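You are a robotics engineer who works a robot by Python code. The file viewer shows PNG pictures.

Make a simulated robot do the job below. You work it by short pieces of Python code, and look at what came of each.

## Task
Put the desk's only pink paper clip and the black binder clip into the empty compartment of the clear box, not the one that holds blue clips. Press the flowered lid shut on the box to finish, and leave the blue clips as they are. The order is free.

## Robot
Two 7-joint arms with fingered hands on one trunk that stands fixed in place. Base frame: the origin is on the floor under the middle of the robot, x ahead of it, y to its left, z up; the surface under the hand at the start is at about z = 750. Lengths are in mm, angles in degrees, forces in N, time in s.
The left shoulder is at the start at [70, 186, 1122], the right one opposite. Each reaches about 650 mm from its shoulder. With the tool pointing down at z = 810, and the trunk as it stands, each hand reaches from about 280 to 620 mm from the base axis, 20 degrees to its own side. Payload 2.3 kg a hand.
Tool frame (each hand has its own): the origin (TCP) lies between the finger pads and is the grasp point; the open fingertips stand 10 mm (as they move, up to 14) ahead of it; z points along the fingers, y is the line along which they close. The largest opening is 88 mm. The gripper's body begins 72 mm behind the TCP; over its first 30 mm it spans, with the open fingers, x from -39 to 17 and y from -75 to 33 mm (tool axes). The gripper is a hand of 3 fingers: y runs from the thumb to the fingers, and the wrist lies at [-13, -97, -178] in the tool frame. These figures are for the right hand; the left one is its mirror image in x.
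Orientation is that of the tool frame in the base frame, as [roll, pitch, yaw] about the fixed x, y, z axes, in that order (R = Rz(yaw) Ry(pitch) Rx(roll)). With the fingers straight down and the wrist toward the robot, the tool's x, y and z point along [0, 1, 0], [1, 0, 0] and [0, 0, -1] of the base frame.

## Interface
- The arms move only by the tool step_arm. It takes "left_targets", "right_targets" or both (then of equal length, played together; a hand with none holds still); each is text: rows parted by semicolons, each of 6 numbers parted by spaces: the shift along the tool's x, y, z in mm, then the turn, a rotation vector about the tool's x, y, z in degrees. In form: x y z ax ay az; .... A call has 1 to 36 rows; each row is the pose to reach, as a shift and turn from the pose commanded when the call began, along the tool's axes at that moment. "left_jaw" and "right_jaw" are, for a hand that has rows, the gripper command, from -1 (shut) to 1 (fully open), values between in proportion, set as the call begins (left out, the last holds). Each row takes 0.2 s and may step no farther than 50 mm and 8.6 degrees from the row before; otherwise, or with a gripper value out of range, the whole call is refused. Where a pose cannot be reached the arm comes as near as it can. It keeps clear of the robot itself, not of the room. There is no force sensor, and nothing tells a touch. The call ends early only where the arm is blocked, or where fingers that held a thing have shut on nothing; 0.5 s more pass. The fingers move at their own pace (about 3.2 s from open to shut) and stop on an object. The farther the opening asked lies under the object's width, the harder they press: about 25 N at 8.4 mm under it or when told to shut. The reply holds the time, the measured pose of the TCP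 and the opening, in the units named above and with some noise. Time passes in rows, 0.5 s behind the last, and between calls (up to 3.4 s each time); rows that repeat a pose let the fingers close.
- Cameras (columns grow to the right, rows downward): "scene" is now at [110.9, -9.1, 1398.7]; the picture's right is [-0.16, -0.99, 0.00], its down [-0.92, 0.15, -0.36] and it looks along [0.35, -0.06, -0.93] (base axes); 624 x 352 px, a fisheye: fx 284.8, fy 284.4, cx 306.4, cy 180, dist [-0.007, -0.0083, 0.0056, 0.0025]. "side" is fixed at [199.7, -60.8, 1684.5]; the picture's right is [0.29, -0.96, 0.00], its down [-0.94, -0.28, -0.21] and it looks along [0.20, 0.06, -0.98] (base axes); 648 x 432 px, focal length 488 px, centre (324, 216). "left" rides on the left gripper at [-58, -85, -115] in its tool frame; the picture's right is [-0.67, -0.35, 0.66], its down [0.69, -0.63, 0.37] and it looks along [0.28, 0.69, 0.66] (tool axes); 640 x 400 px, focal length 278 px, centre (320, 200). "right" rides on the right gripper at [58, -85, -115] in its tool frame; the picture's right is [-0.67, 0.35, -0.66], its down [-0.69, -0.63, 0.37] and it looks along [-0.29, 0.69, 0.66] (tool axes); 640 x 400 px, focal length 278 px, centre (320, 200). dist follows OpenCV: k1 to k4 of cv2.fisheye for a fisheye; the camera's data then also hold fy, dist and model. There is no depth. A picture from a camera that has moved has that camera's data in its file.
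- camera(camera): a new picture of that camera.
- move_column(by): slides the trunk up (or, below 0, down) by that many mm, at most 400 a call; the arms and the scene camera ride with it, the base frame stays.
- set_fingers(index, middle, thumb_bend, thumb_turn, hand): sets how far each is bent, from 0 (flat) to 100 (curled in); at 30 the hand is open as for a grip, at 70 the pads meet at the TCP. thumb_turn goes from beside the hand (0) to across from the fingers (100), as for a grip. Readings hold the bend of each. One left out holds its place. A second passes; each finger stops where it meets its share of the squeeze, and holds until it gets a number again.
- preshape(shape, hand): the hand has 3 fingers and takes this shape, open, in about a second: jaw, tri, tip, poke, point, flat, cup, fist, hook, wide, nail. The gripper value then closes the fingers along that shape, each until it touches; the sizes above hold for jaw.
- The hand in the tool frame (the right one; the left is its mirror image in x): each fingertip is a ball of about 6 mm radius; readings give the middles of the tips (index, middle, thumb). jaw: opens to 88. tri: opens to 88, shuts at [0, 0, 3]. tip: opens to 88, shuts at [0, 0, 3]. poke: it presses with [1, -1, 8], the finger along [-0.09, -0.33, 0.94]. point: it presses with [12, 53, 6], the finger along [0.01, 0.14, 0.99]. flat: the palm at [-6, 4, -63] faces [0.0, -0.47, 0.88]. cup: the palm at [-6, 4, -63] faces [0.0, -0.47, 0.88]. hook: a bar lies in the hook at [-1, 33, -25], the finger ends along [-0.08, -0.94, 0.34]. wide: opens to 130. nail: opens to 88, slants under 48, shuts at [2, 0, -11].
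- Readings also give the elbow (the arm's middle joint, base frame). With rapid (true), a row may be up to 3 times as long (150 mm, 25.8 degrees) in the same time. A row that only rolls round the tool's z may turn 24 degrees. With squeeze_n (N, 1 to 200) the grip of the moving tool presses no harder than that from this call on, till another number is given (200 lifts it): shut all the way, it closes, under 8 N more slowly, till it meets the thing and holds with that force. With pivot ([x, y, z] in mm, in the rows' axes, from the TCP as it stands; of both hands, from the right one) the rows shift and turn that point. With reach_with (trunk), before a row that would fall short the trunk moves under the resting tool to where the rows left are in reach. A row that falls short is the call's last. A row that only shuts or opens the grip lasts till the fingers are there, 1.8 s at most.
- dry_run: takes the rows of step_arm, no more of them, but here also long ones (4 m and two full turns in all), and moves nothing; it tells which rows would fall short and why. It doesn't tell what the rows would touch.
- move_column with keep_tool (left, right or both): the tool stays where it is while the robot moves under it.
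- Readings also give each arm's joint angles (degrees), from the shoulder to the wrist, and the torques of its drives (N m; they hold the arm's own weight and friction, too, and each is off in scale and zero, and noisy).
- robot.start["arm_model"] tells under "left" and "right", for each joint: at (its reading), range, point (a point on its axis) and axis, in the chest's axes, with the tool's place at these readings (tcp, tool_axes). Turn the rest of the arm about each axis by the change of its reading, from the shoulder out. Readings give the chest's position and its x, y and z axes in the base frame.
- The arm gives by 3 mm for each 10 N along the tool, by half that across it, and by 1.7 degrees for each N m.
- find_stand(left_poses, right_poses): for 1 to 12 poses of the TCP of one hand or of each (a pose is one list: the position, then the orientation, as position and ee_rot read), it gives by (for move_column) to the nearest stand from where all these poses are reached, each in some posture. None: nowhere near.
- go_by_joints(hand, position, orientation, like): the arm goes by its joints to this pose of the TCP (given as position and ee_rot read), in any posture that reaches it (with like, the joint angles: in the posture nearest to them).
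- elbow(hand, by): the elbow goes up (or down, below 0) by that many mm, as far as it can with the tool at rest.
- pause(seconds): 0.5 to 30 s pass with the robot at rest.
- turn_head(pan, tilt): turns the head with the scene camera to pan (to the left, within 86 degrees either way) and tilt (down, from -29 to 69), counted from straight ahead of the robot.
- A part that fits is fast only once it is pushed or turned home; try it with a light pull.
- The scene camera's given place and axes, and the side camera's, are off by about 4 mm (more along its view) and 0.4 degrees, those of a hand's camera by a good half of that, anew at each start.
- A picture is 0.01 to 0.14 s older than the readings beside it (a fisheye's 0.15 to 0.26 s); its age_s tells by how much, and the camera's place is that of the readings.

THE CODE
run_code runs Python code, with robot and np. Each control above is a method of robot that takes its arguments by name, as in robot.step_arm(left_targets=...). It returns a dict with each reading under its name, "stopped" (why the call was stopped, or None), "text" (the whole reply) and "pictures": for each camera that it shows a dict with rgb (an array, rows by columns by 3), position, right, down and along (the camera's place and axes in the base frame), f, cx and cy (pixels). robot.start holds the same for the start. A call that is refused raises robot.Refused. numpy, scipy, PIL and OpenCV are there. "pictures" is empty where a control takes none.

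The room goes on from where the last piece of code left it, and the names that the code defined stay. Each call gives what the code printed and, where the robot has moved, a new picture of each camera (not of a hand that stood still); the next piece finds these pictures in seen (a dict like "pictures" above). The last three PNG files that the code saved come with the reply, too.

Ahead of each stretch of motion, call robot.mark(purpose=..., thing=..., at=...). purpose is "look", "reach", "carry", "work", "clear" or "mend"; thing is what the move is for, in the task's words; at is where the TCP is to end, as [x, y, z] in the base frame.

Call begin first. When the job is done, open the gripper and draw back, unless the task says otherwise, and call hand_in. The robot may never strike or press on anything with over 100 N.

Request:
begin()

```text
The code runs in /workdir/runs/start0.
time: 0.0
left_position: [389.7, 157.7, 1112.6]
left_ee_rot: [-180.0, -0.1, 89.9]
left_grip_width: 87.4
left_shape: jaw
left_bend: [30.0, 30.0, 30.0, 97.0]
left_fingertips: [[-5.2, 48.8, 1.9], [9.1, 50.0, 3.2], [0.3, -49.7, 0.9]]
left_joint angles: [156.7, 44.4, 53.5, 114.5, 103.7, 68.6, -119.2]
left_joint torques: [4.58, -1.53, 2.21, -1.94, -0.27, -0.22, 0.0]
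left_elbow: [153.4, 334.6, 1279.5]
right_position: [424.9, -187.3, 1054.1]
right_ee_rot: [-180.0, 0.0, 90.1]
right_grip_width: 87.6
right_shape: jaw
right_bend: [30.0, 30.0, 30.0, 97.0]
right_fingertips: [[4.9, 48.6, 2.0], [-9.1, 50.4, 2.7], [0.8, -50.6, 0.8]]
right_joint angles: [163.8, 29.0, 19.2, 114.6, 110.2, 35.0, -125.9]
right_joint torques: [4.57, -1.4, 1.54, -1.55, -0.16, -0.27, 0.04]
right_elbow: [148.8, -290.9, 1315.1]
trunk travel left (down, up): [-680.0, 160.0]
chest position: [4.3, -0.0, 1122.4]
chest axes: [[1.0, -0.0002, -0.0038], [0.0002, 1.0, -0.0001], [0.0038, 0.0001, 1.0]]
head pan, tilt: [-9.4, 68.8]
at 0 s; pictures: scene, right, left, side
```

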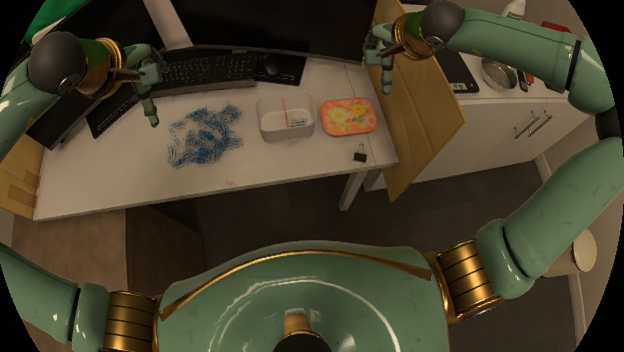

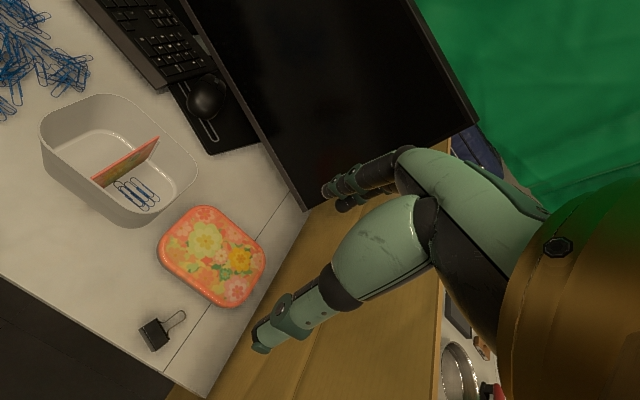

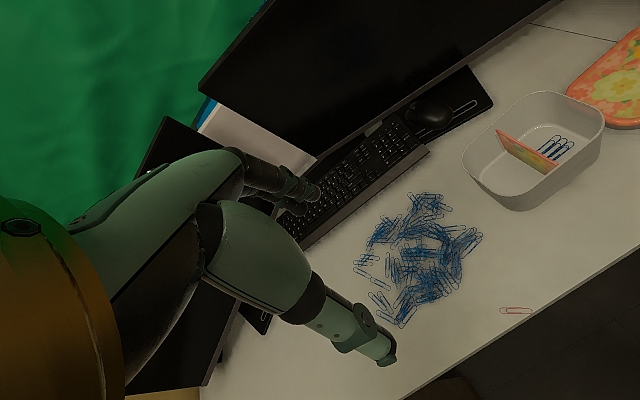

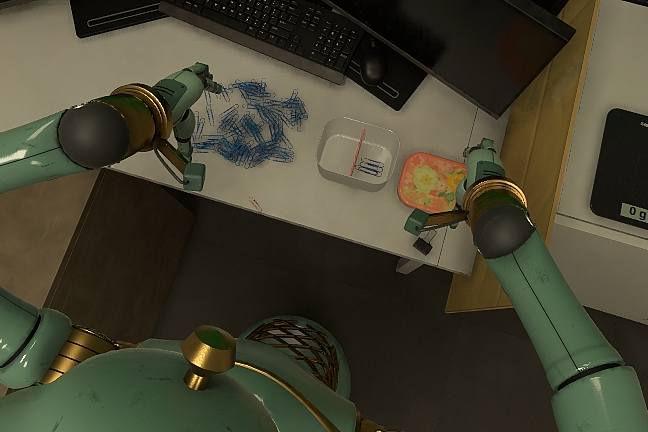

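```python
import cv2, json
from PIL import Image
S=robot.start
print(S.keys())
for k,v in S['pictures'].items():
    print(k,{a:(b if a!='rgb' else b.shape) for a,b in v.items()})
print(S['arm_model'])
def crop(p,box,sc,name,gain=1.0):
    im=p['rgb'][box[1]:box[3],box[0]:box[2]].astype(float)*gain
    im=np.clip(im,0,255).astype(np.uint8)
    im=cv2.resize(im,None,fx=sc,fy=sc,interpolation=cv2.INTER_CUBIC)
    Image.fromarray(im).save(name)
P=S['pictures']
crop(P['side'],(220,90,500,290),4,'a.png',1.4)
crop(P['right'],(20,70,320,380),4,'b.png',1.4)
crop(P['left'],(420,20,640,350),4,'c.png',1.6)
```

```text
dict_keys(['stopped', 'text', 'time', 'left_position', 'left_ee_rot', 'left_grip_width', 'left_shape', 'left_bend', 'left_fingertips', 'left_joint angles', 'left_joint torques', 'left_elbow', 'right_position', 'right_ee_rot', 'right_grip_width', 'right_shape', 'right_bend', 'right_fingertips', 'right_joint angles', 'right_joint torques', 'right_elbow', 'trunk travel left (down, up)', 'chest position', 'chest axes', 'head pan, tilt', 'pictures', 'arm_model'])
scene {'position': array([ 110.9,   -9.1, 1398.7]), 'right': array([-1.632e-01, -9.866e-01,  7.000e-04]), 'down': array([-0.9209,  0.1521, -0.3588]), 'along': array([ 0.3539, -0.0592, -0.9334]), 'f': 284.8, 'cx': 306.4, 'cy': 180.0, 'fy': 284.4, 'dist': array([-0.007 , -0.0083,  0.0056,  0.0025]), 'model': 'fisheye', 'age_s': 0.227, 'rgb': (352, 624, 3)}
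right {'position': array([ 339.8, -127.2, 1170.7]), 'right': array([ 0.349 , -0.6706,  0.6547]), 'down': array([-0.6305, -0.6848, -0.3654]), 'along': array([ 0.6933, -0.2852, -0.6618]), 'f': 277.8, 'cx': 320.0, 'cy': 200.0, 'age_s': 0.044, 'rgb': (400, 640, 3)}
left {'position': array([ 306.1,  101.9, 1227. ]), 'right': array([-0.3505, -0.6687, -0.6557]), 'down': array([-0.6289,  0.6869, -0.3643]), 'along': array([ 0.694 ,  0.2847, -0.6613]), 'f': 277.8, 'cx': 320.0, 'cy': 200.0, 'age_s': 0.04, 'rgb': (400, 640, 3)}
side {'position': array([ 199.7,  -60.8, 1684.5]), 'right': array([ 0.2898, -0.9571,  0.    ]), 'down': array([-0.9353, -0.2832, -0.2123]), 'along': array([ 0.2032,  0.0615, -0.9772]), 'f': 488.3, 'cx': 324.0, 'cy': 216.0, 'age_s': 0.031, 'rgb': (432, 648, 3)}
{'left': {'at': [156.65, 44.43, 53.5, 114.52, 103.66, 68.59, -119.2], 'range': [[-66.0, 170.0], [-23.0, 147.0], [-147.0, 147.0], [2.0, 144.0], [-164.0, 164.0], [-115.0, 115.0], [-172.0, 172.0]], 'point': [[65.7, 132.1, 0.0], [65.7, 185.9, 0.0], [85.0, 233.9, 45.1], [147.6, 332.8, 156.8], [200.1, 287.0, 172.3], [283.8, 170.3, 170.2], [317.2, 170.3, 126.5]], 'axis': [[0.0, -1.0, -0.0001], [-0.9196, 0.0, 0.3928], [-0.2805, -0.6999, -0.6568], [0.5757, 0.4248, -0.6986], [-0.5823, 0.8128, 0.0143], [0.6937, 0.4876, 0.5302], [-0.6072, 0.0, 0.7945]], 'slides': [False, False, False, False, False, False, False], 'tcp': [381.9, 157.6, -6.9], 'tool_axes': [[0.0002, 1.0, 0.0002], [1.0, -0.0002, 0.0068], [0.0068, 0.0002, -1.0]]}, 'right': {'at': [163.8, 29.04, 19.21, 114.61, 110.24, 34.96, -125.95], 'range': [[-66.0, 170.0], [-23.0, 147.0], [-147.0, 147.0], [2.0, 144.0], [-164.0, 164.0], [-115.0, 115.0], [-172.0, 172.0]], 'point': [[65.7, -132.3, 0.0], [65.7, -186.0, 0.0], [82.2, -219.4, 57.6], [142.7, -290.5, 189.8],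 [208.6, -266.6, 176.2], [318.5, -200.0, 112.0], [351.9, -200.0, 68.3]], 'axis': [[0.0, -1.0, -0.0001], [0.9614, 0.0, -0.2753], [0.2407, -0.4855, 0.8404], [-0.1901, 0.8255, 0.5314], [0.7651, 0.4637, -0.4467], [-0.643, 0.5873, -0.4915], [0.6073, 0.0, -0.7945]], 'slides': [False, False, False, False, False, False, False], 'tcp': [416.6, -187.3, -65.1], 'tool_axes': [[0.0003, 1.0, 0.0002], [1.0, -0.0003, 0.0069], [0.0069, 0.0002, -1.0]]}}
at 0 s; pictures: a.png, b.png, c.png
```

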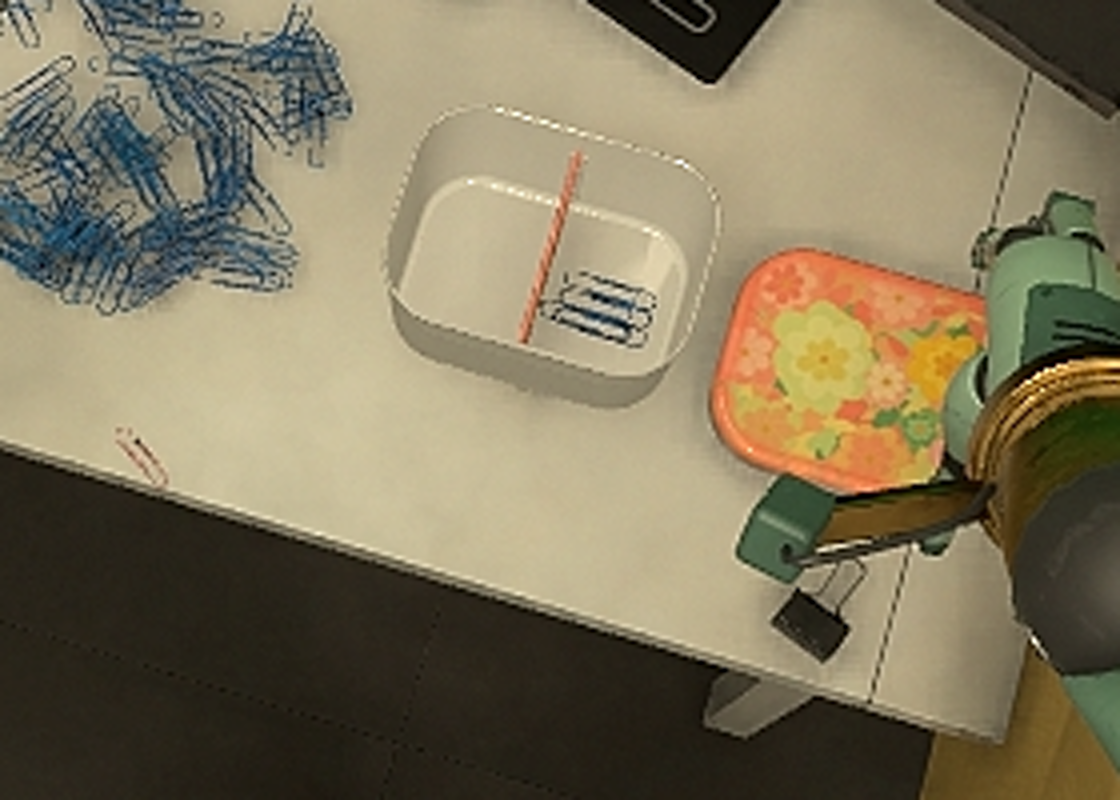

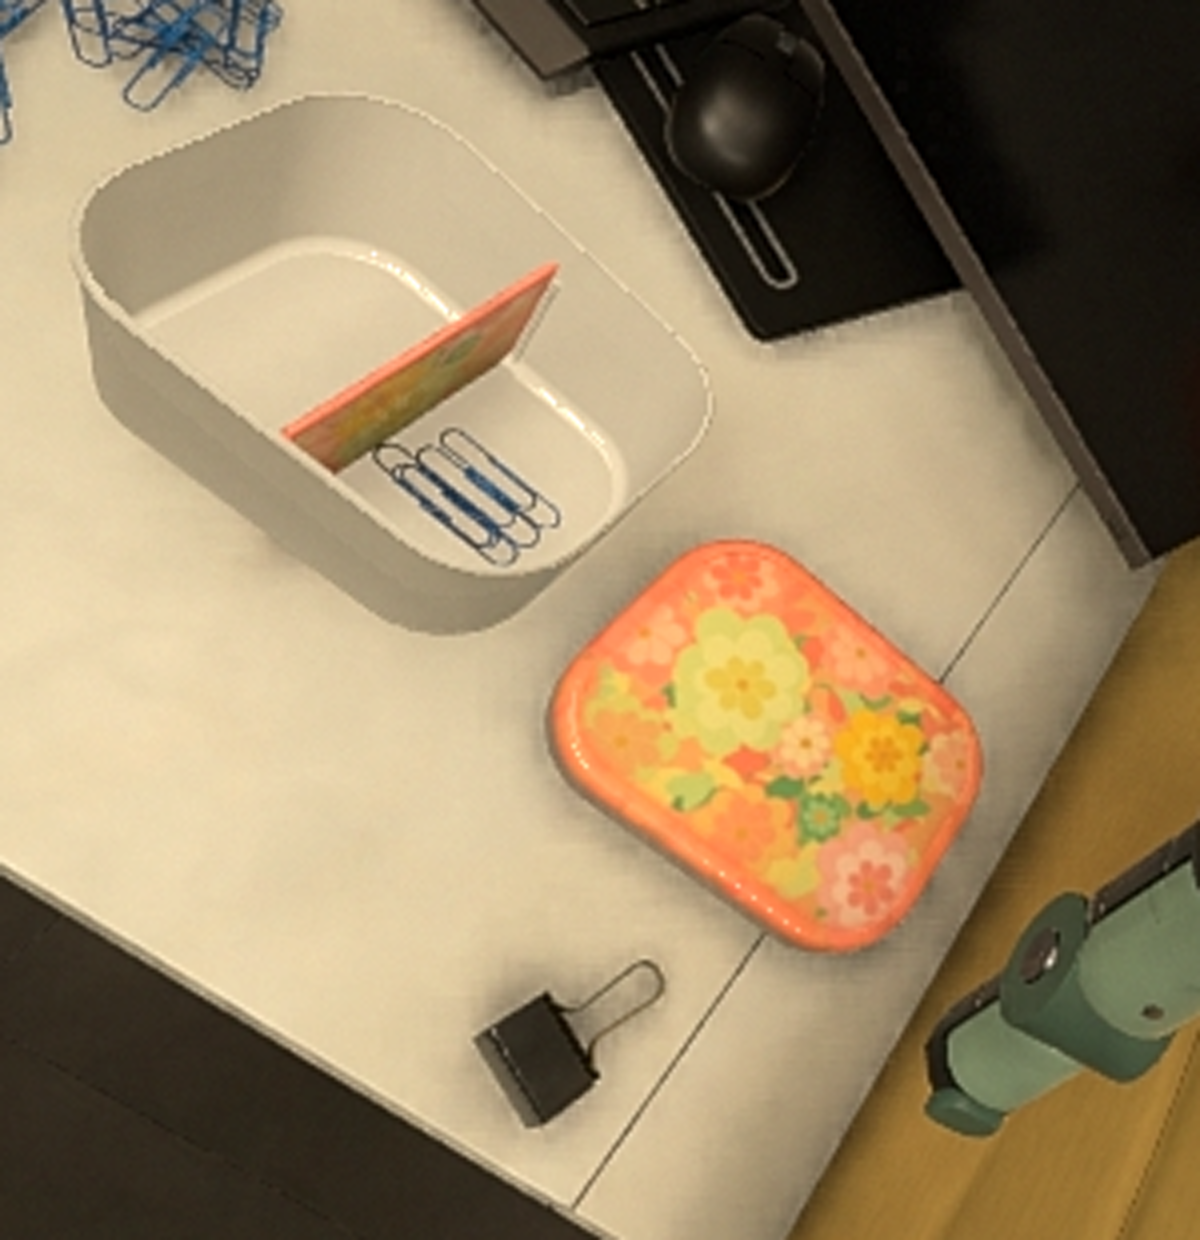

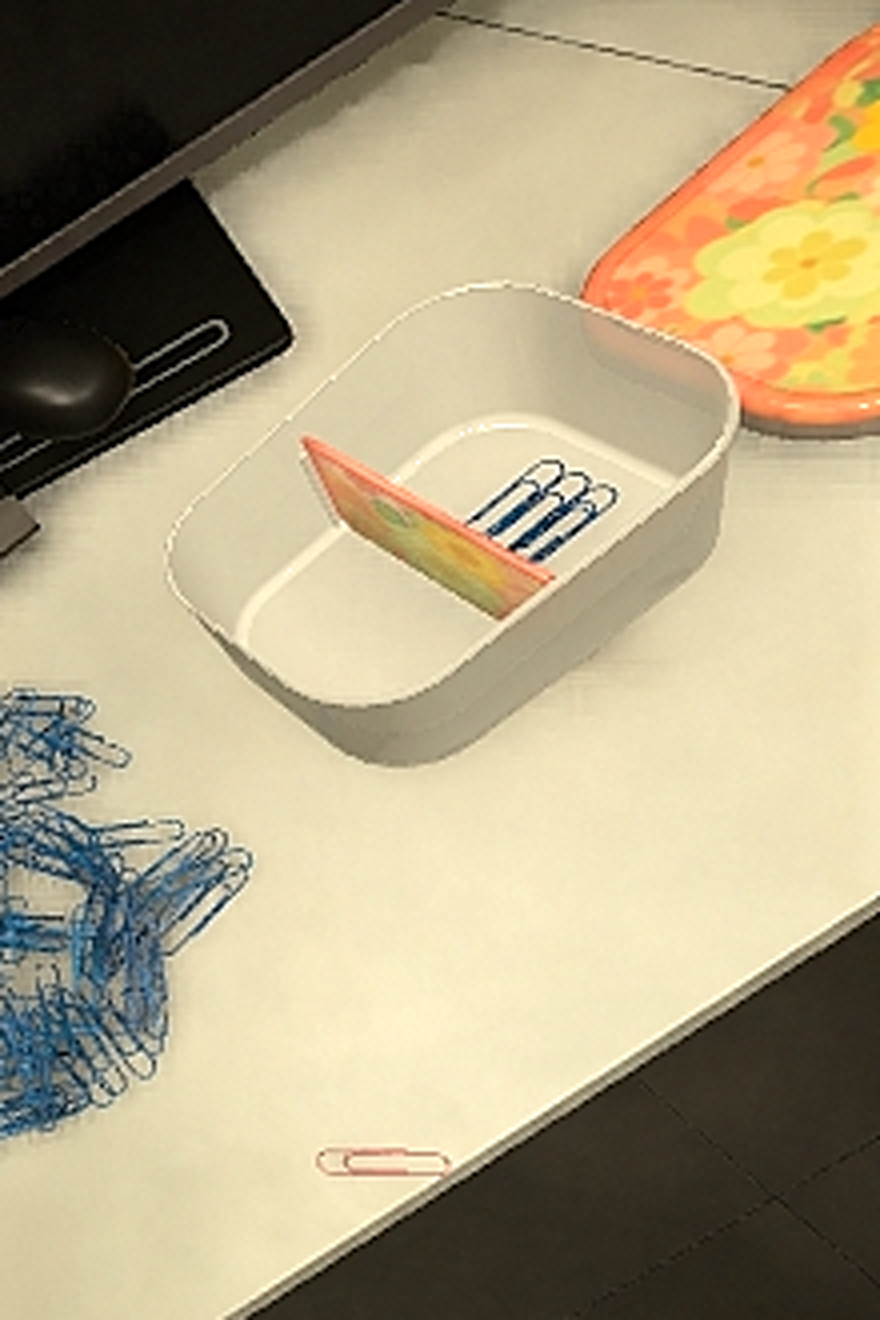

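```python
from scipy.spatial.transform import Rotation as Rot
np.set_printoptions(precision=2,suppress=True,linewidth=150)
def ray(p,u,v):
    if p.get('model')=='fisheye':
        K=np.array([[p['f'],0,p['cx']],[0,p['fy'],p['cy']],[0,0,1]])
        xy=cv2.fisheye.undistortPoints(np.array([[[u,v]]],float),K,np.array(p['dist'],float))[0,0]
    else:
        xy=[(u-p['cx'])/p['f'],(v-p['cy'])/p['f']]
    d=p['along']+xy[0]*p['right']+xy[1]*p['down']
    return np.array(p['position'],float),d/np.linalg.norm(d)
def onz(p,u,v,z):
    o,d=ray(p,u,v); return o+d*(z-o[2])/d[2]
def proj(p,X):
    X=np.atleast_2d(X).astype(float)-p['position']
    c=np.stack([X@p['right'],X@p['down'],X@p['along']],-1)
    if p.get('model')=='fisheye':
        r=np.hypot(c[:,0],c[:,1]); th=np.arctan2(r,c[:,2]); k=p['dist']
        td=th*(1+k[0]*th**2+k[1]*th**4+k[2]*th**6+k[3]*th**8)
        return np.stack([p['cx']+p['f']*td*c[:,0]/r,p['cy']+p['fy']*td*c[:,1]/r],-1)
    return np.stack([p['cx']+p['f']*c[:,0]/c[:,2],p['cy']+p['f']*c[:,1]/c[:,2]],-1)
def tri(obs):
    A=np.zeros((3,3));b=np.zeros(3)
    for p,u,v in obs:
        o,d=ray(p,u,v); M=np.eye(3)-np.outer(d,d); A+=M;b+=M@o
    X=np.linalg.solve(A,b)
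    return X,[ (proj(p,X)[0]-[u,v]).round(1).tolist() for p,u,v in obs]
def ortho(p,x0,x1,y0,y1,z,sc=4,gain=1.4,grid=20):
    xs=np.arange(x1,x0,-1/sc); ys=np.arange(y1,y0,-1/sc)
    XX,YY=np.meshgrid(xs,ys,indexing='ij')
    uv=proj(p,np.stack([XX.ravel(),YY.ravel(),np.full(XX.size,z)],-1)).astype(np.float32)
    im=cv2.remap(p['rgb'],uv[:,0].reshape(XX.shape),uv[:,1].reshape(XX.shape),cv2.INTER_CUBIC)
    im=np.clip(im*gain,0,255).astype(np.uint8).copy()
    if grid:
        ov=im.copy()
        for x in range(int(np.ceil(x0/grid))*grid,int(x1)+1,grid):
            r=int(round((x1-x)*sc)); cv2.line(ov,(0,r),(im.shape[1],r),(0,120,255),1); cv2.putText(im,str(x),(2,r-2),0,0.4,(255,0,0),1);cv2.putText(ov,str(x),(2,r-2),0,0.4,(255,0,0),1)
        for y in range(int(np.ceil(y0/grid))*grid,int(y1)+1,grid):
            c=int(round((y1-y)*sc)); cv2.line(ov,(c,0),(c,im.shape[0]),(0,120,255),1); cv2.putText(im,str(y),(c+2,12),0,0.4,(255,0,0),1);cv2.putText(ov,str(y),(c+2,12),0,0.4,(255,0,0),1)
        im=cv2.addWeighted(im,0.7,ov,0.3,0)
    return im
def save(im,n): Image.fromarray(im).save(n)
sd=lambda u,v:(P['side'],220+(u+.5)/4-.5,90+(v+.5)/4-.5)
rt=lambda u,v:(P['right'],20+(u+.5)/4-.5,70+(v+.5)/4-.5)
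lf=lambda u,v:(P['left'],420+(u+.5)/4-.5,20+(v+.5)/4-.5)
print('flower',tri([sd(826,359),rt(742,684),lf(808,263)]))
print('flower LR',tri([rt(742,684),lf(808,263)]))
print('div far',tri([sd(577,153),rt(557,265),lf(305,437)]))
print('div far LR',tri([rt(557,265),lf(305,437)]))
print('pad corner',tri([sd(711,84),rt(762,342),lf(293,342)]))
print('pad corner LR',tri([rt(762,342),lf(293,342)]))
print('pink',tri([sd(142,457),lf(384,1162)]))
print('binder',tri([sd(824,661),rt(535,1128)]))
print('binder loop',tri([sd(857,561),rt(659,966)]))
for z in (750,):
    print(onz(*sd(142,457),z),onz(*lf(384,1162),z),onz(P['scene'],229.5,182,z))
```

```text
flower (array([ 522.02, -171.64,  767.55]), [[-0.1, -1.9], [-1.9, 2.4], [0.3, -0.9]])
flower LR (array([ 524.28, -171.36,  766.87]), [[-1.2, 1.3], [-1.7, -1.0]])
div far (array([568.48, -29.73, 819.63]), [[1.0, -2.0], [-3.7, 0.9], [0.7, -0.7]])
div far LR (array([573.66, -30.23, 815.29]), [[-1.3, 1.0], [-1.0, -0.9]])
pad corner (array([650.08, -82.07, 757.31]), [[0.6, -1.7], [-2.6, 0.8], [0.7, -1.0]])
pad corner LR (array([656.8 , -83.09, 751.15]), [[-1.1, 0.9], [-0.9, -0.9]])
pink (array([379.29, 134.57, 750.29]), [[0.3, -0.6], [0.6, 1.0]])
binder (array([ 394.09, -226.93,  670.45]), [[1.4, -0.3], [-2.4, 0.1]])
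binder loop (array([ 452.99, -227.72,  676.68]), [[1.1, -2.3], [-2.9, 2.8]])
[378.1  134.89 750.  ] [380.57 134.31 750.  ] [382.84 139.96 750.  ]
at 0 s; pictures: none, as the robot has not moved
```

```python
save(ortho(P['side'],340,700,-340,260,750,sc=2),'a.png')
save(ortho(P['right'],340,700,-340,260,750,sc=2),'b.png')
save(ortho(P['left'],340,700,-340,260,750,sc=2,gain=1.6),'c.png')
```

```text
at 0 s; pictures: a.png, b.png, c.png
```

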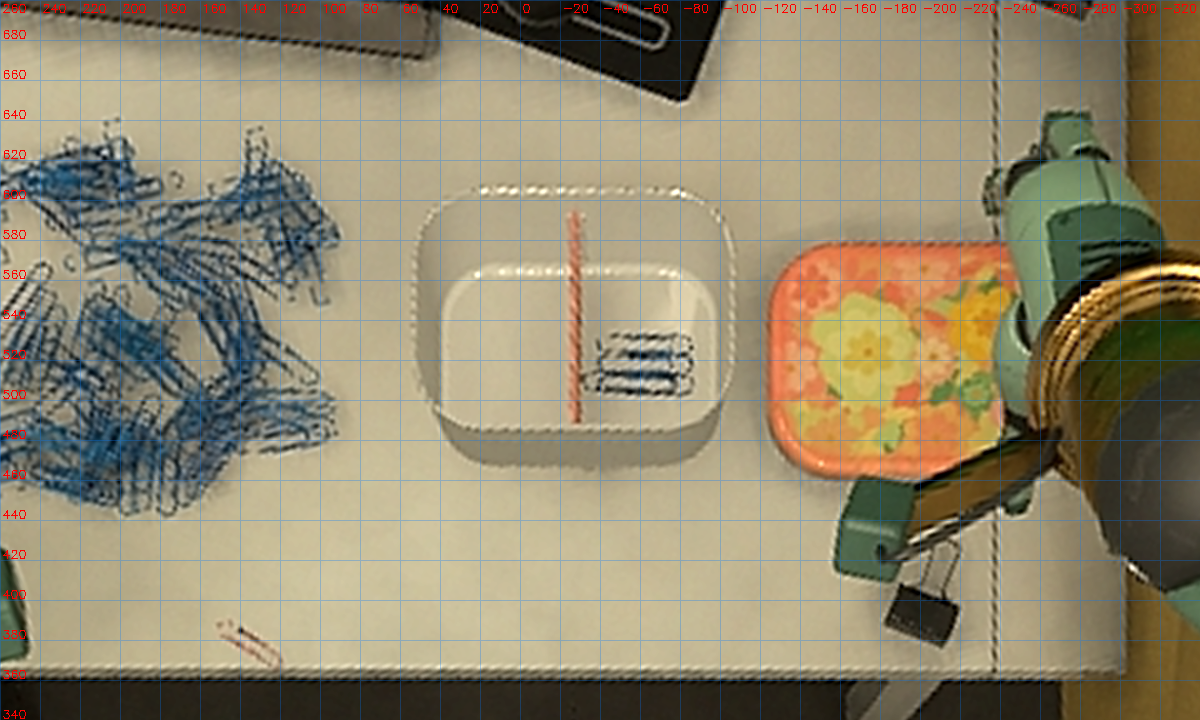

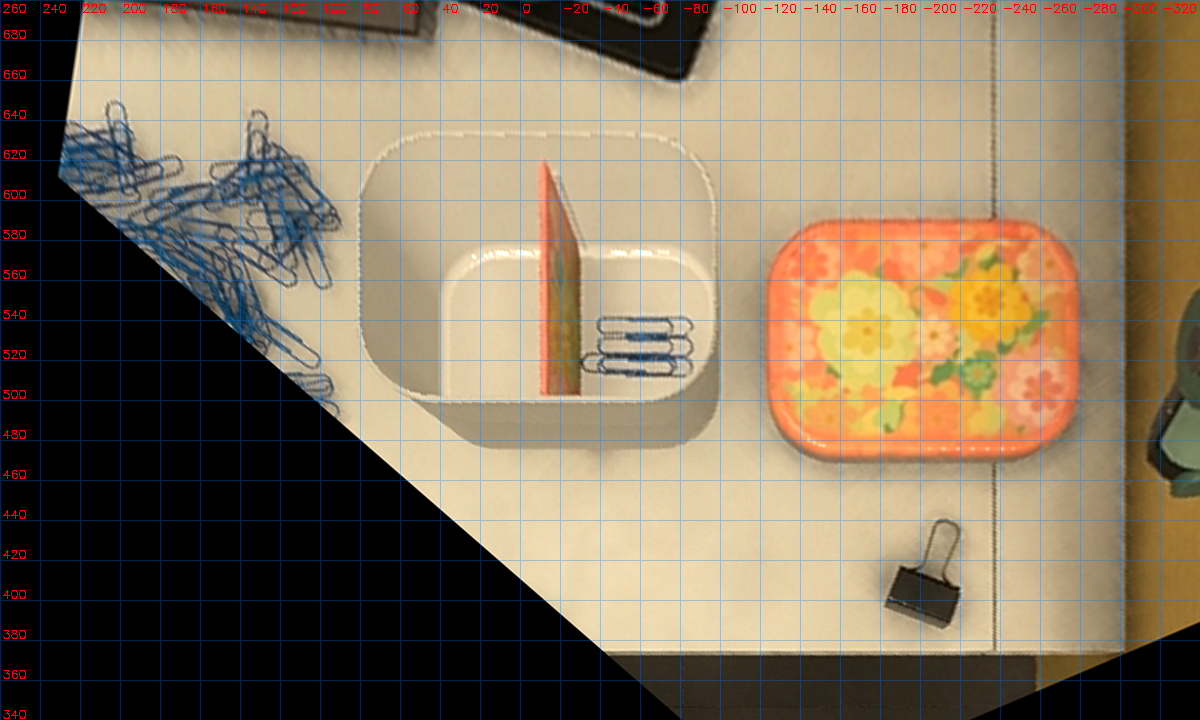

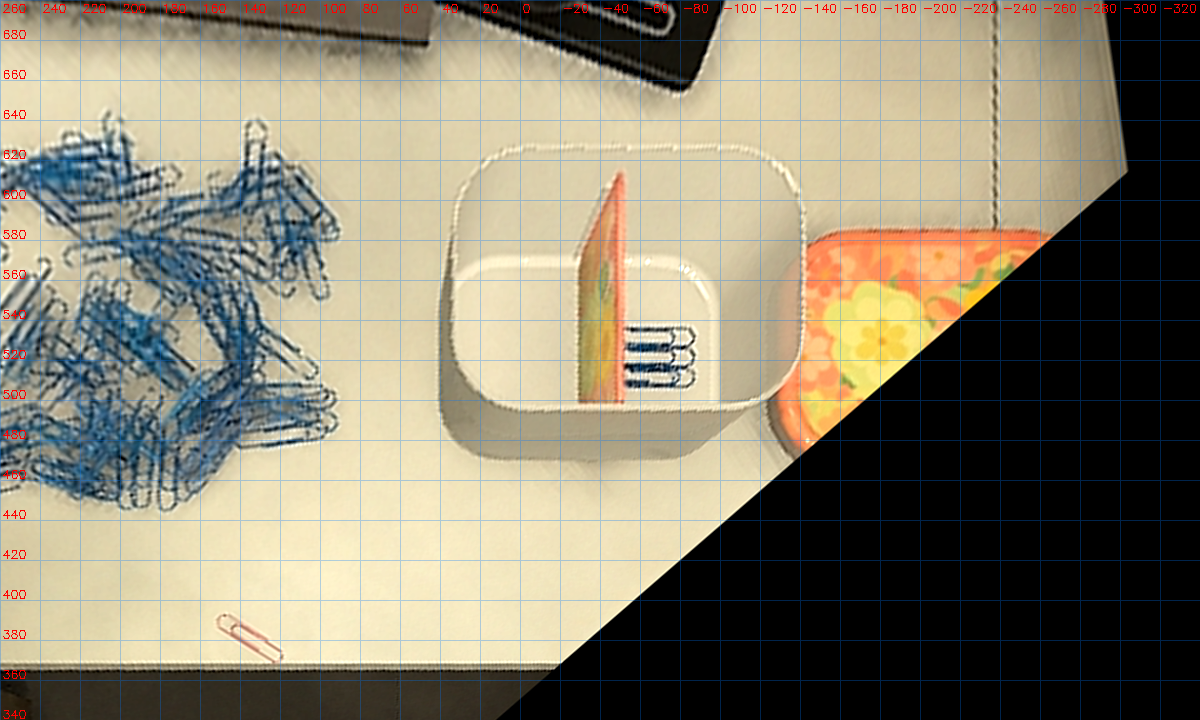

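```python
def avgpic(cam,n=6):
    ps=[];
    for i in range(n):
        r=robot.camera(camera=cam); ps.append(r['pictures'][cam])
    p=dict(ps[0])
    p['rgb']=np.mean([q['rgb'].astype(float) for q in ps],0).round().astype(np.uint8)
    for k in ('position','right','down','along'): p[k]=np.mean([q[k] for q in ps],0)
    return p,ps,r
A0={}
for c in ('left','right','side','scene'):
    A0[c],ps,r=avgpic(c)
    print(c,[q['position'].tolist() for q in ps],[q['along'].tolist() for q in ps][:3])
print(r['text']); print(r.keys())
print('mon low right',tri([(P['right'],305,210),(P['side'],497,119)]))
print('mon top right',tri([(P['right'],478,121),(P['side'],575,31)]))
print('panel near top',tri([(P['scene'],466,122),(P['side'],553,310)]))
print('panel near low',tri([(P['scene'],392,203),(P['side'],446,313)]))
print(robot.find_stand(left_poses=[[381,135,750,180,0,54],[520,5,800,180,0,54]],right_poses=[[400,-200,755,180,0,160],[520,5,790,180,0,160],[520,-200,750,180,0,90],[520,-28,820,180,0,90]]))
crop(A0['right'],(230,130,450,380),4,'a.png',1.8)
crop(A0['left'],(200,130,420,380),4,'b.png',2.2)
crop(A0['scene'],(130,0,520,240),3,'c.png',1.5)
```

```text
left [[306.1, 101.9, 1227.0], [306.1, 101.9, 1227.0], [306.1, 101.9, 1227.0], [306.1, 101.9, 1227.0], [306.1, 101.9, 1227.0], [306.1, 101.9, 1227.0]] [[0.694, 0.2847, -0.6613], [0.694, 0.2847, -0.6613], [0.694, 0.2847, -0.6613]]
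right [[339.8, -127.2, 1170.7], [339.8, -127.2, 1170.7], [339.8, -127.2, 1170.7], [339.8, -127.2, 1170.7], [339.8, -127.2, 1170.7], [339.8, -127.2, 1170.7]] [[0.6933, -0.2852, -0.6618], [0.6933, -0.2852, -0.6618], [0.6933, -0.2852, -0.6618]]
side [[199.7, -60.8, 1684.5], [199.7, -60.8, 1684.5], [199.7, -60.8, 1684.5], [199.7, -60.8, 1684.5], [199.7, -60.8, 1684.5], [199.7, -60.8, 1684.5]] [[0.2032, 0.0615, -0.9772], [0.2032, 0.0615, -0.9772], [0.2032, 0.0615, -0.9772]]
scene [[110.9, -9.1, 1398.7], [110.9, -9.1, 1398.7], [110.9, -9.1, 1398.7], [110.9, -9.1, 1398.7], [110.9, -9.1, 1398.7], [110.9, -9.1, 1398.7]] [[0.3539, -0.0592, -0.9334], [0.3539, -0.0592, -0.9334], [0.3539, -0.0592, -0.9334]]
taken
dict_keys(['stopped', 'text', 'taken', 'pictures'])
mon low right (array([ 647.84, -259.52,  834.03]), [[0.8, 1.4], [-1.2, -0.8]])
mon top right (array([ 646.99, -263.96, 1117.42]), [[0.6, 1.1], [-0.8, -0.6]])
panel near top (array([ 310.7 , -340.94, 1020.94]), [[5.0, 2.8], [-4.7, -7.1]])
panel near low (array([ 298.98, -309.77,  586.81]), [[1.1, 0.6], [-1.0, -1.5]])
{'stopped': None, 'text': 'by: None', 'by': None, 'pictures': {}}
at 0 s; pictures: scene, side, a.png, b.png, c.png
```

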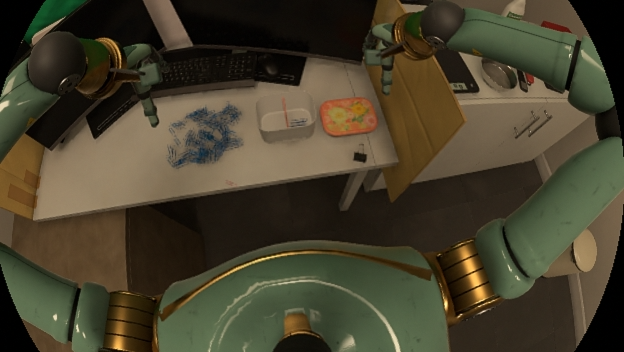

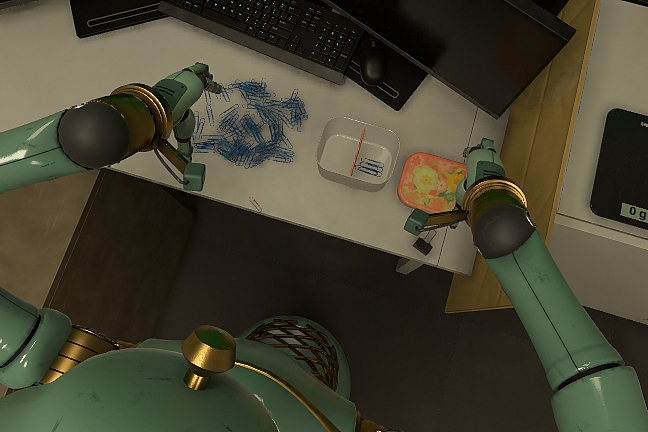

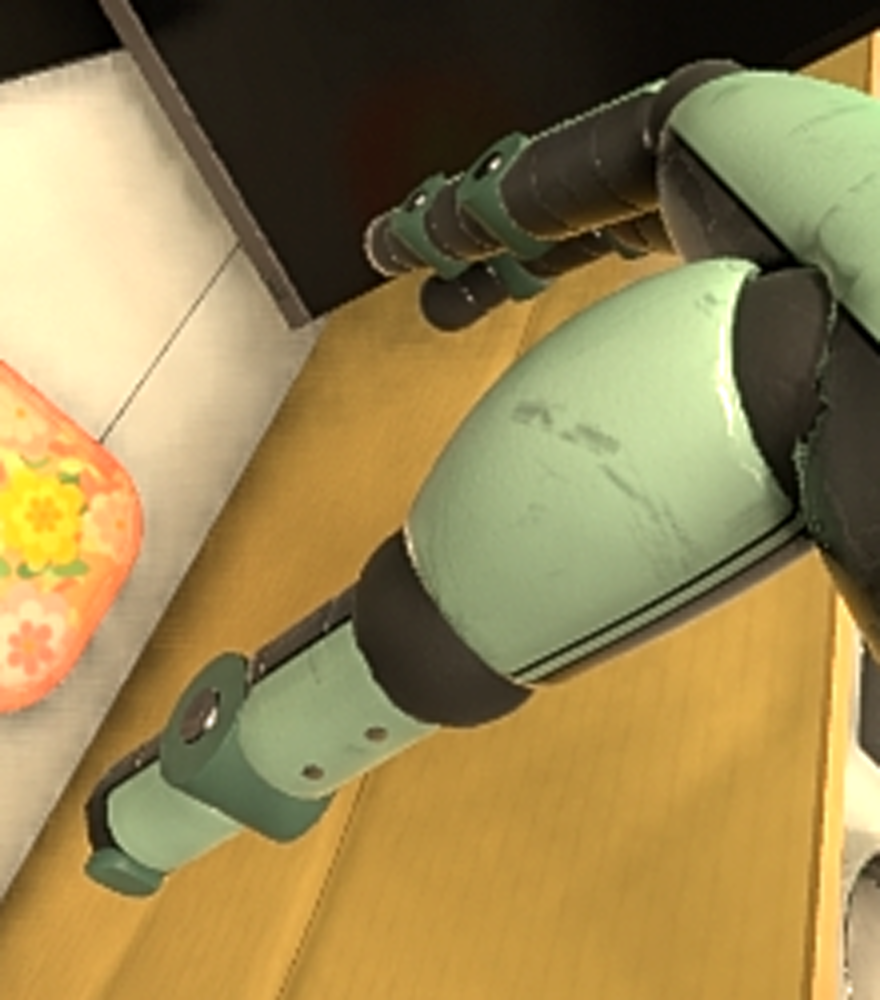

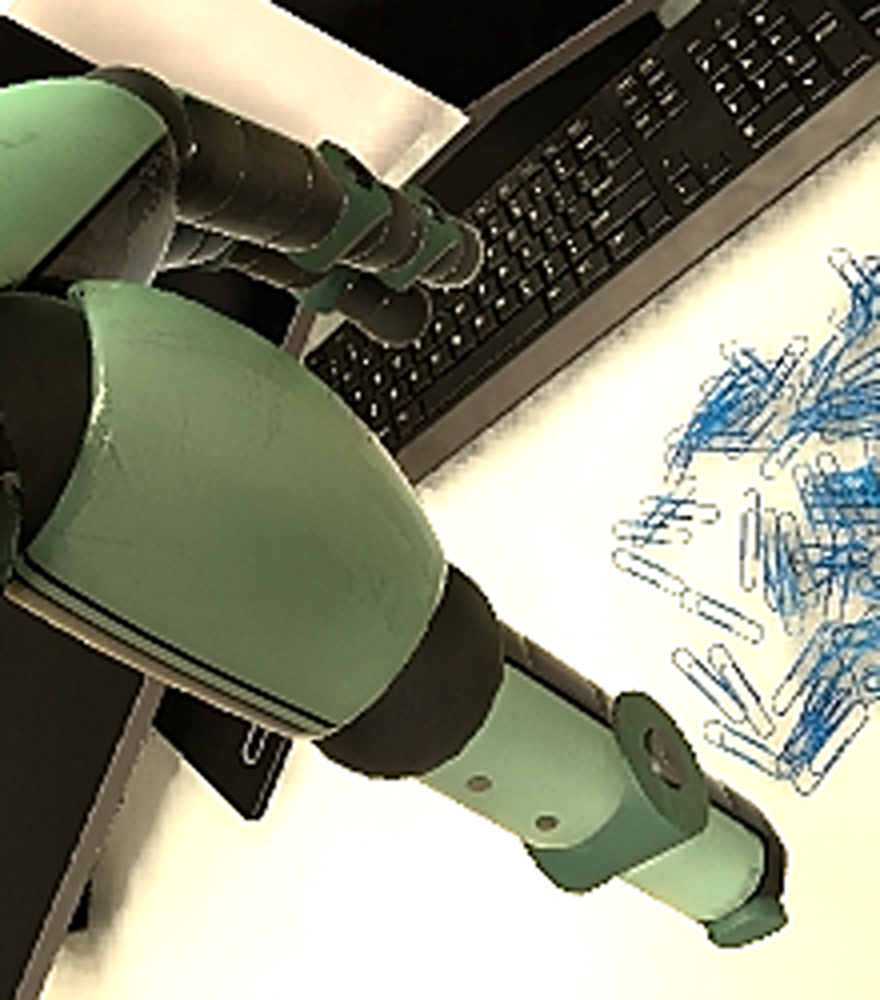

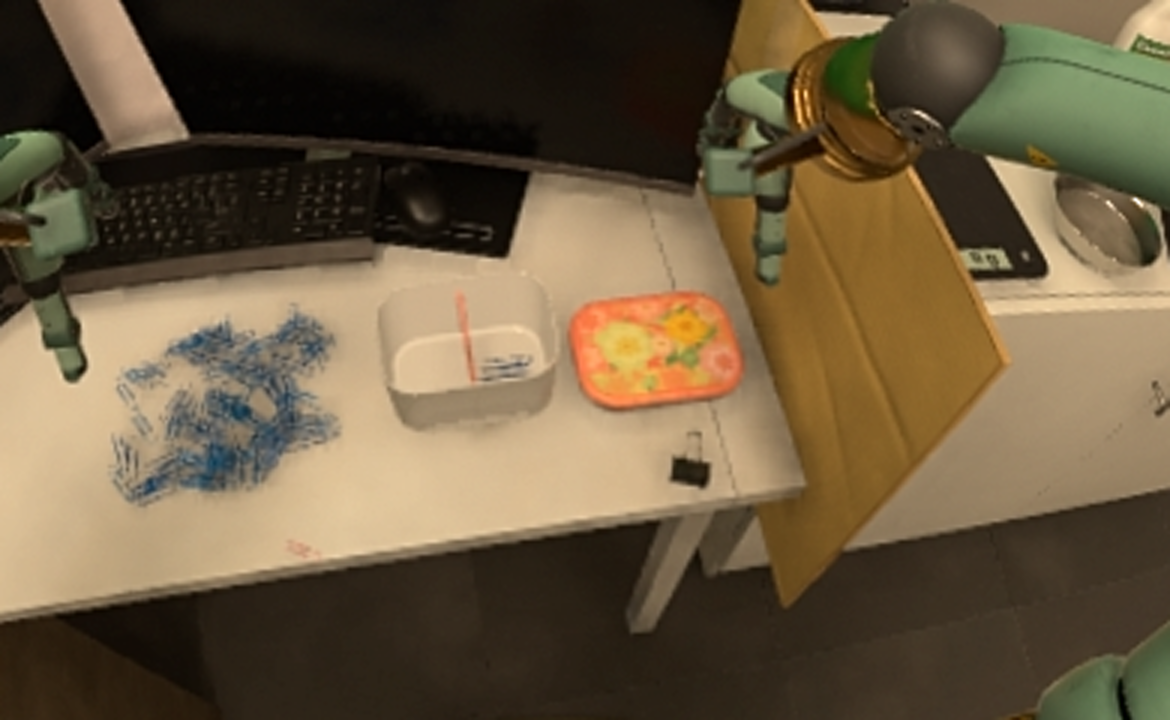

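```python
def plane(p,a,b):
    o,d1=ray(p,*a);_,d2=ray(p,*b);n=np.cross(d1,d2);n/=np.linalg.norm(n);return n,n@o
n1,c1=plane(P['right'],(451,140),(434,399)); n2,c2=plane(P['side'],(599,0),(556,205))
for x in (300,500,700):
    print(x,np.linalg.solve(np.array([n1,n2,[1,0,0]]),[c1,c2,x]))
o,d=ray(P['scene'],466,122); print(o+d*(c1-n1@o)/(n1@d))
from scipy.optimize import least_squares
AM=S['arm_model']
def fk(h,q,cz=1122.4):
    m=AM[h]; R=np.eye(3);t=np.zeros(3);pts=[]
    for i in range(7):
        p=np.array(m['point'][i]);a=np.array(m['axis'][i]);a=a/np.linalg.norm(a)
        pts.append(R@p+t)
        Ri=Rot.from_rotvec(a*np.radians(q[i]-m['at'][i])).as_matrix()
        t=R@(p-Ri@p)+t;R=R@Ri
    C=np.array(S['chest axes']).T; c0=np.array([4.3,0,cz])
    return C@(R@np.array(m['tcp'])+t)+c0, C@R@np.array(m['tool_axes']).T, np.array([C@p+c0 for p in pts])
def RR(e): return Rot.from_euler('xyz',e,degrees=True).as_matrix()
def ik(h,pos,R,q0,cz,w=0.02):
    rg=np.array(AM[h]['range'])
    def f(q):
        p,Rq,_=fk(h,q,cz)
        return np.r_[p-pos,np.degrees(Rot.from_matrix(R.T@Rq).as_rotvec())*3,w*(q-q0)]
    r=least_squares(f,np.clip(q0,rg[:,0]+.1,rg[:,1]-.1),bounds=(rg[:,0],rg[:,1]))
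    return r.x,np.linalg.norm(r.fun[:6])
for h,poses in (('left',[[381,135,755,180,0,54],[520,5,780,180,0,90],[402,-201,755,180,0,-19],[520,5,780,180,0,45],[520,-28,830,180,0,90]]),('right',[[402,-201,755,180,0,-19],[402,-201,755,180,0,71],[520,5,780,180,0,90],[520,5,780,180,0,45],[520,5,780,180,0,0],[520,-200,750,180,0,90],[520,-28,820,180,0,90]])):
    for ps in poses:
        print(h,ps,robot.find_stand(**{h+'_poses':[ps]})['text'])
        for cz in (1022,922):
            q,e=ik(h,np.array(ps[:3]),RR(ps[3:]),np.array(AM[h]['at']),cz)
            print('   ',cz,q.round(0),round(e,1),fk(h,q,cz)[2][3].round(0))
```

```text
300 [ 300.   -310.94 1055.11]
500 [ 500.   -310.36 1057.52]
700 [ 700.   -309.77 1059.93]
[ 292.89 -294.07 1065.61]
left [381, 135, 755, 180, 0, 54] by: 0.0
    1022 [ 104.   54.   48.  121.   45.   32. -123.] 0.0 [ 219.  360. 1043.]
    922 [ 131.   54.   44.  126.   79.   36. -141.] 0.0 [ 191.  362. 1006.]
left [520, 5, 780, 180, 0, 90] by: -100.0
    1022 [102.  -3.  47.  65.  80.  44. -98.] 0.0 [ 296.  157. 1055.]
    922 [ 117.   -0.   53.   67.   95.   52. -111.] 0.0 [ 281.  166. 1012.]
left [402, -201, 755, 180, 0, -19] by: None
    1022 [ 75. -23.  89.  30. -67. -54. -67.] 34.8 [265.  75. 970.]
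    922 [ 91. -23.  89.  31. -57. -63. -61.] 29.1 [272.  75. 925.]
left [520, 5, 780, 180, 0, 45] by: -100.0
    1022 [  88.   13.   74.   62.   90.   37. -172.] 7.0 [ 298.  217. 1009.]
    922 [  97.   16.   87.   65.   90.   54. -172.] 8.3 [295. 225. 947.]
left [520, -28, 830, 180, 0, 90] by: -100.0
    1022 [ 108.   -9.   50.   58.   92.   49. -106.] 0.0 [ 287.  133. 1077.]
    922 [ 119.   -8.   57.   52.  104.   60. -121.] 0.0 [ 272.  133. 1019.]
right [402, -201, 755, 180, 0, -19] by: -200.0
    1022 [114. -11.   6.  78. 144.  63. -33.] 0.0 [ 284. -139. 1091.]
    922 [132. -10.   8.  83. 148.  73. -42.] 0.0 [ 252. -143. 1055.]
right [402, -201, 755, 180, 0, 71] by: 0.0
    1022 [115.  38.  32. 122.  40.  58. -56.] 0.0 [ 247. -318. 1085.]
    922 [145.  33.  24. 127.  67.  48. -69.] 0.0 [ 200. -303. 1071.]
right [520, 5, 780, 180, 0, 90] by: -100.0
    1022 [ 110.  -17.   23.   62.  109.   29. -102.] 0.0 [ 279. -109. 1077.]
    922 [ 124.  -12.   33.   64.  120.   40. -117.] 0.0 [ 264. -127. 1031.]
right [520, 5, 780, 180, 0, 45] by: None
    1022 [ 81. -23.  85.  22.  51.  81. -85.] 8.4 [269. -76. 989.]
    922 [ 97. -23.  85.  22.  62.  91. -91.] 6.4 [271. -76. 943.]
right [520, 5, 780, 180, 0, 0] by: None
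    1022 [ 82. -23.  89.  20.  56.  95. -49.] 55.8 [270. -76. 993.]
    922 [ 96. -23.  89.  21.  64. 104. -54.] 54.7 [271. -76. 943.]
right [520, -200, 750, 180, 0, 90] by: -200.0
    1022 [108.  25.  28.  80.  68.  21. -99.] 0.0 [ 277. -274. 1069.]
    922 [ 129.   22.   20.   86.  106.   22. -129.] 0.0 [ 251. -265. 1040.]
right [520, -28, 820, 180, 0, 90] by: -100.0
    1022 [ 120.  -10.   25.   72.  110.   28. -105.] 0.0 [ 274. -136. 1115.]
    922 [ 131.   -4.   35.   69.  122.   42. -123.] 0.0 [ 254. -156. 1056.]
at 0 s; pictures: scene, side
```

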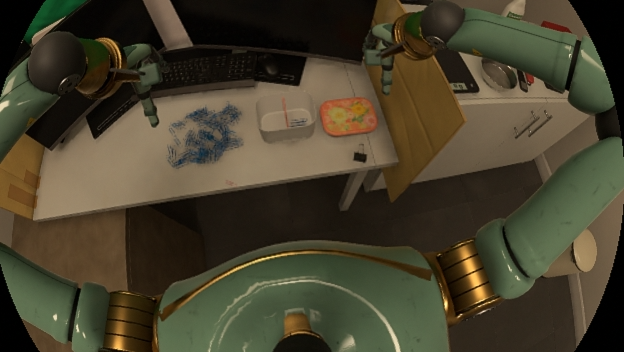

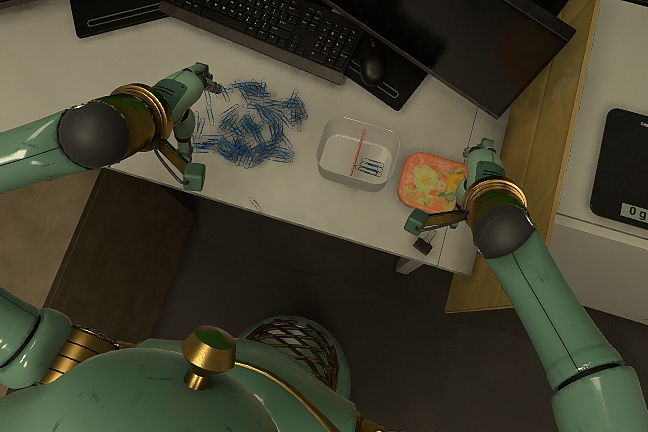

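```python
print(robot.find_stand(left_poses=[[381,135,745,180,0,54],[381,135,860,180,0,54],[520,5,870,180,0,90],[520,5,780,180,0,90]],right_poses=[[402,-201,750,180,0,-19],[402,-201,800,180,0,-19],[520,0,870,180,0,100],[520,0,780,180,0,100],[525,-200,745,180,0,90],[525,-200,850,180,0,90],[523,-30,820,180,0,90]])['text'])
for cz in (972,922):
  for ps in [[425,-187,854,180,0,90],[415,-190,840,180,0,50],[410,-195,820,180,0,15],[402,-201,790,180,0,-19]]:
    q,e=ik('right',np.array(ps[:3]),RR(ps[3:]),np.array(AM['right']['at']),cz)
    print(cz,ps,q.round(0),round(e,1),fk('right',q,cz)[2][[3,5]].round(0).tolist())
```

```text
by: -100.0
972 [425, -187, 854, 180, 0, 90] [ 156.   26.   15.  118.   92.   26. -108.] 0.0 [[174.0, -282.0, 1153.0], [328.0, -200.0, 1032.0]]
972 [415, -190, 840, 180, 0, 50] [155.  -3.  10. 117. 111.  32. -71.] 0.0 [[187.0, -169.0, 1169.0], [333.0, -137.0, 1018.0]]
972 [410, -195, 820, 180, 0, 15] [144. -11.  10. 101. 135.  51. -58.] 0.0 [[219.0, -137.0, 1140.0], [373.0, -105.0, 998.0]]
972 [402, -201, 790, 180, 0, -19] [130. -10.   8.  83. 148.  71. -41.] 0.0 [[257.0, -142.0, 1098.0], [422.0, -105.0, 968.0]]
922 [425, -187, 854, 180, 0, 90] [ 162.   29.   20.  113.  111.   35. -127.] 0.0 [[152.0, -290.0, 1110.0], [328.0, -200.0, 1032.0]]
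922 [415, -190, 840, 180, 0, 50] [162.   3.  15. 112. 120.  42. -85.] 0.0 [[163.0, -193.0, 1132.0], [333.0, -137.0, 1018.0]]
922 [410, -195, 820, 180, 0, 15] [151.  -8.  13.  98. 137.  60. -65.] 0.0 [[198.0, -150.0, 1110.0], [373.0, -105.0, 998.0]]
922 [402, -201, 790, 180, 0, -19] [137.  -9.   9.  81. 149.  78. -45.] 0.0 [[240.0, -145.0, 1071.0], [422.0, -105.0, 968.0]]
at 0 s; pictures: scene, side
```

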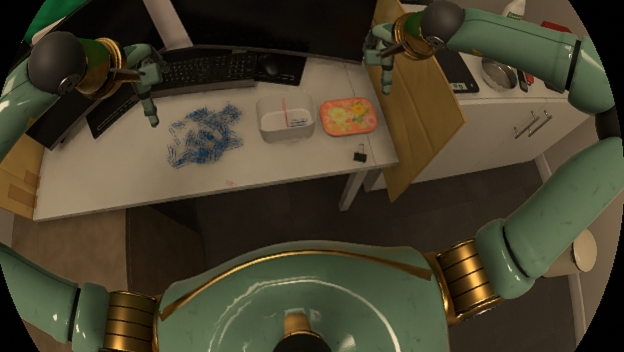

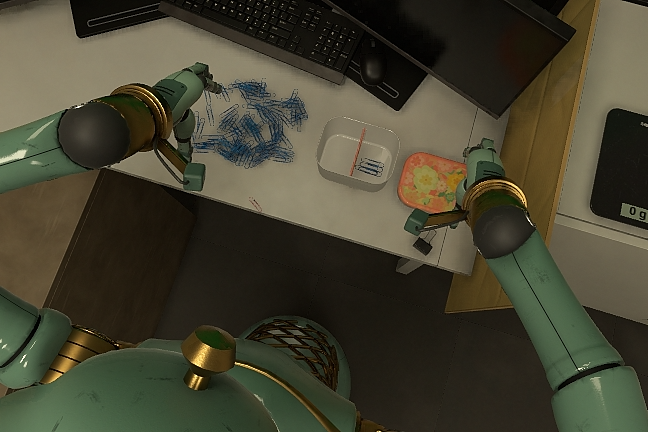

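```python
robot.mark(purpose='reach',thing='pink paper clip',at=[381,135,760])
r=robot.move_column(by=-150); print(r['text']); last=r
A1={c:avgpic(c,5)[0] for c in ('left','right','side','scene')}
for c in A1: print(c,A1[c]['position'],A1[c]['along']*100)
save(ortho(A1['right'],340,700,-340,260,750,sc=2),'b.png')
save(ortho(A1['left'],340,700,-340,260,750,sc=2,gain=1.6),'c.png')
crop(A1['right'],(0,0,320,400),3,'a.png',1.4)
```

```text
time: 2.4
left_position: [388.8, 157.2, 963.3]
left_ee_rot: [-179.9, -0.1, 89.8]
left_grip_width: 87.4
left_shape: jaw
left_bend: [30.0, 30.0, 30.0, 97.0]
left_fingertips: [[-5.2, 48.8, 1.9], [9.1, 50.0, 3.2], [0.3, -49.7, 0.9]]
left_joint angles: [156.9, 44.2, 53.3, 114.4, 103.9, 68.5, -119.4]
left_joint torques: [4.01, -1.06, 1.83, -1.68, -0.34, -0.3, 0.03]
left_elbow: [155.5, 332.0, 1127.1]
right_position: [423.0, -188.0, 904.2]
right_ee_rot: [-179.9, 0.0, 90.1]
right_grip_width: 87.6
right_shape: jaw
right_bend: [30.0, 30.0, 30.0, 97.0]
right_fingertips: [[4.9, 48.6, 2.0], [-9.1, 50.4, 2.7], [0.8, -50.6, 0.8]]
right_joint angles: [163.8, 29.1, 19.3, 114.4, 110.6, 35.1, -126.4]
right_joint torques: [4.05, -1.79, 1.22, -1.38, -0.24, -0.35, 0.08]
right_elbow: [147.6, -287.0, 1161.7]
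trunk travel left (down, up): [-530.0, 310.0]
chest position: [3.7, 1.0, 973.8]
chest axes: [[1.0, 0.0, -0.0036], [0.0, 1.0, 0.0], [0.0036, 0.0, 1.0]]
head pan, tilt: [-9.4, 68.8]
left [ 305.2   99.1 1077.4] [ 69.43  28.55 -66.06]
right [ 337.8 -128.4 1021.5] [ 69.37 -28.46 -66.17]
side [ 199.7  -60.8 1684.5] [ 20.32   6.15 -97.72]
scene [ 110.1   -9.2 1248.5] [ 35.41  -5.91 -93.33]
at 2 s; pictures: scene, right, left, side, b.png, c.png, a.png
```

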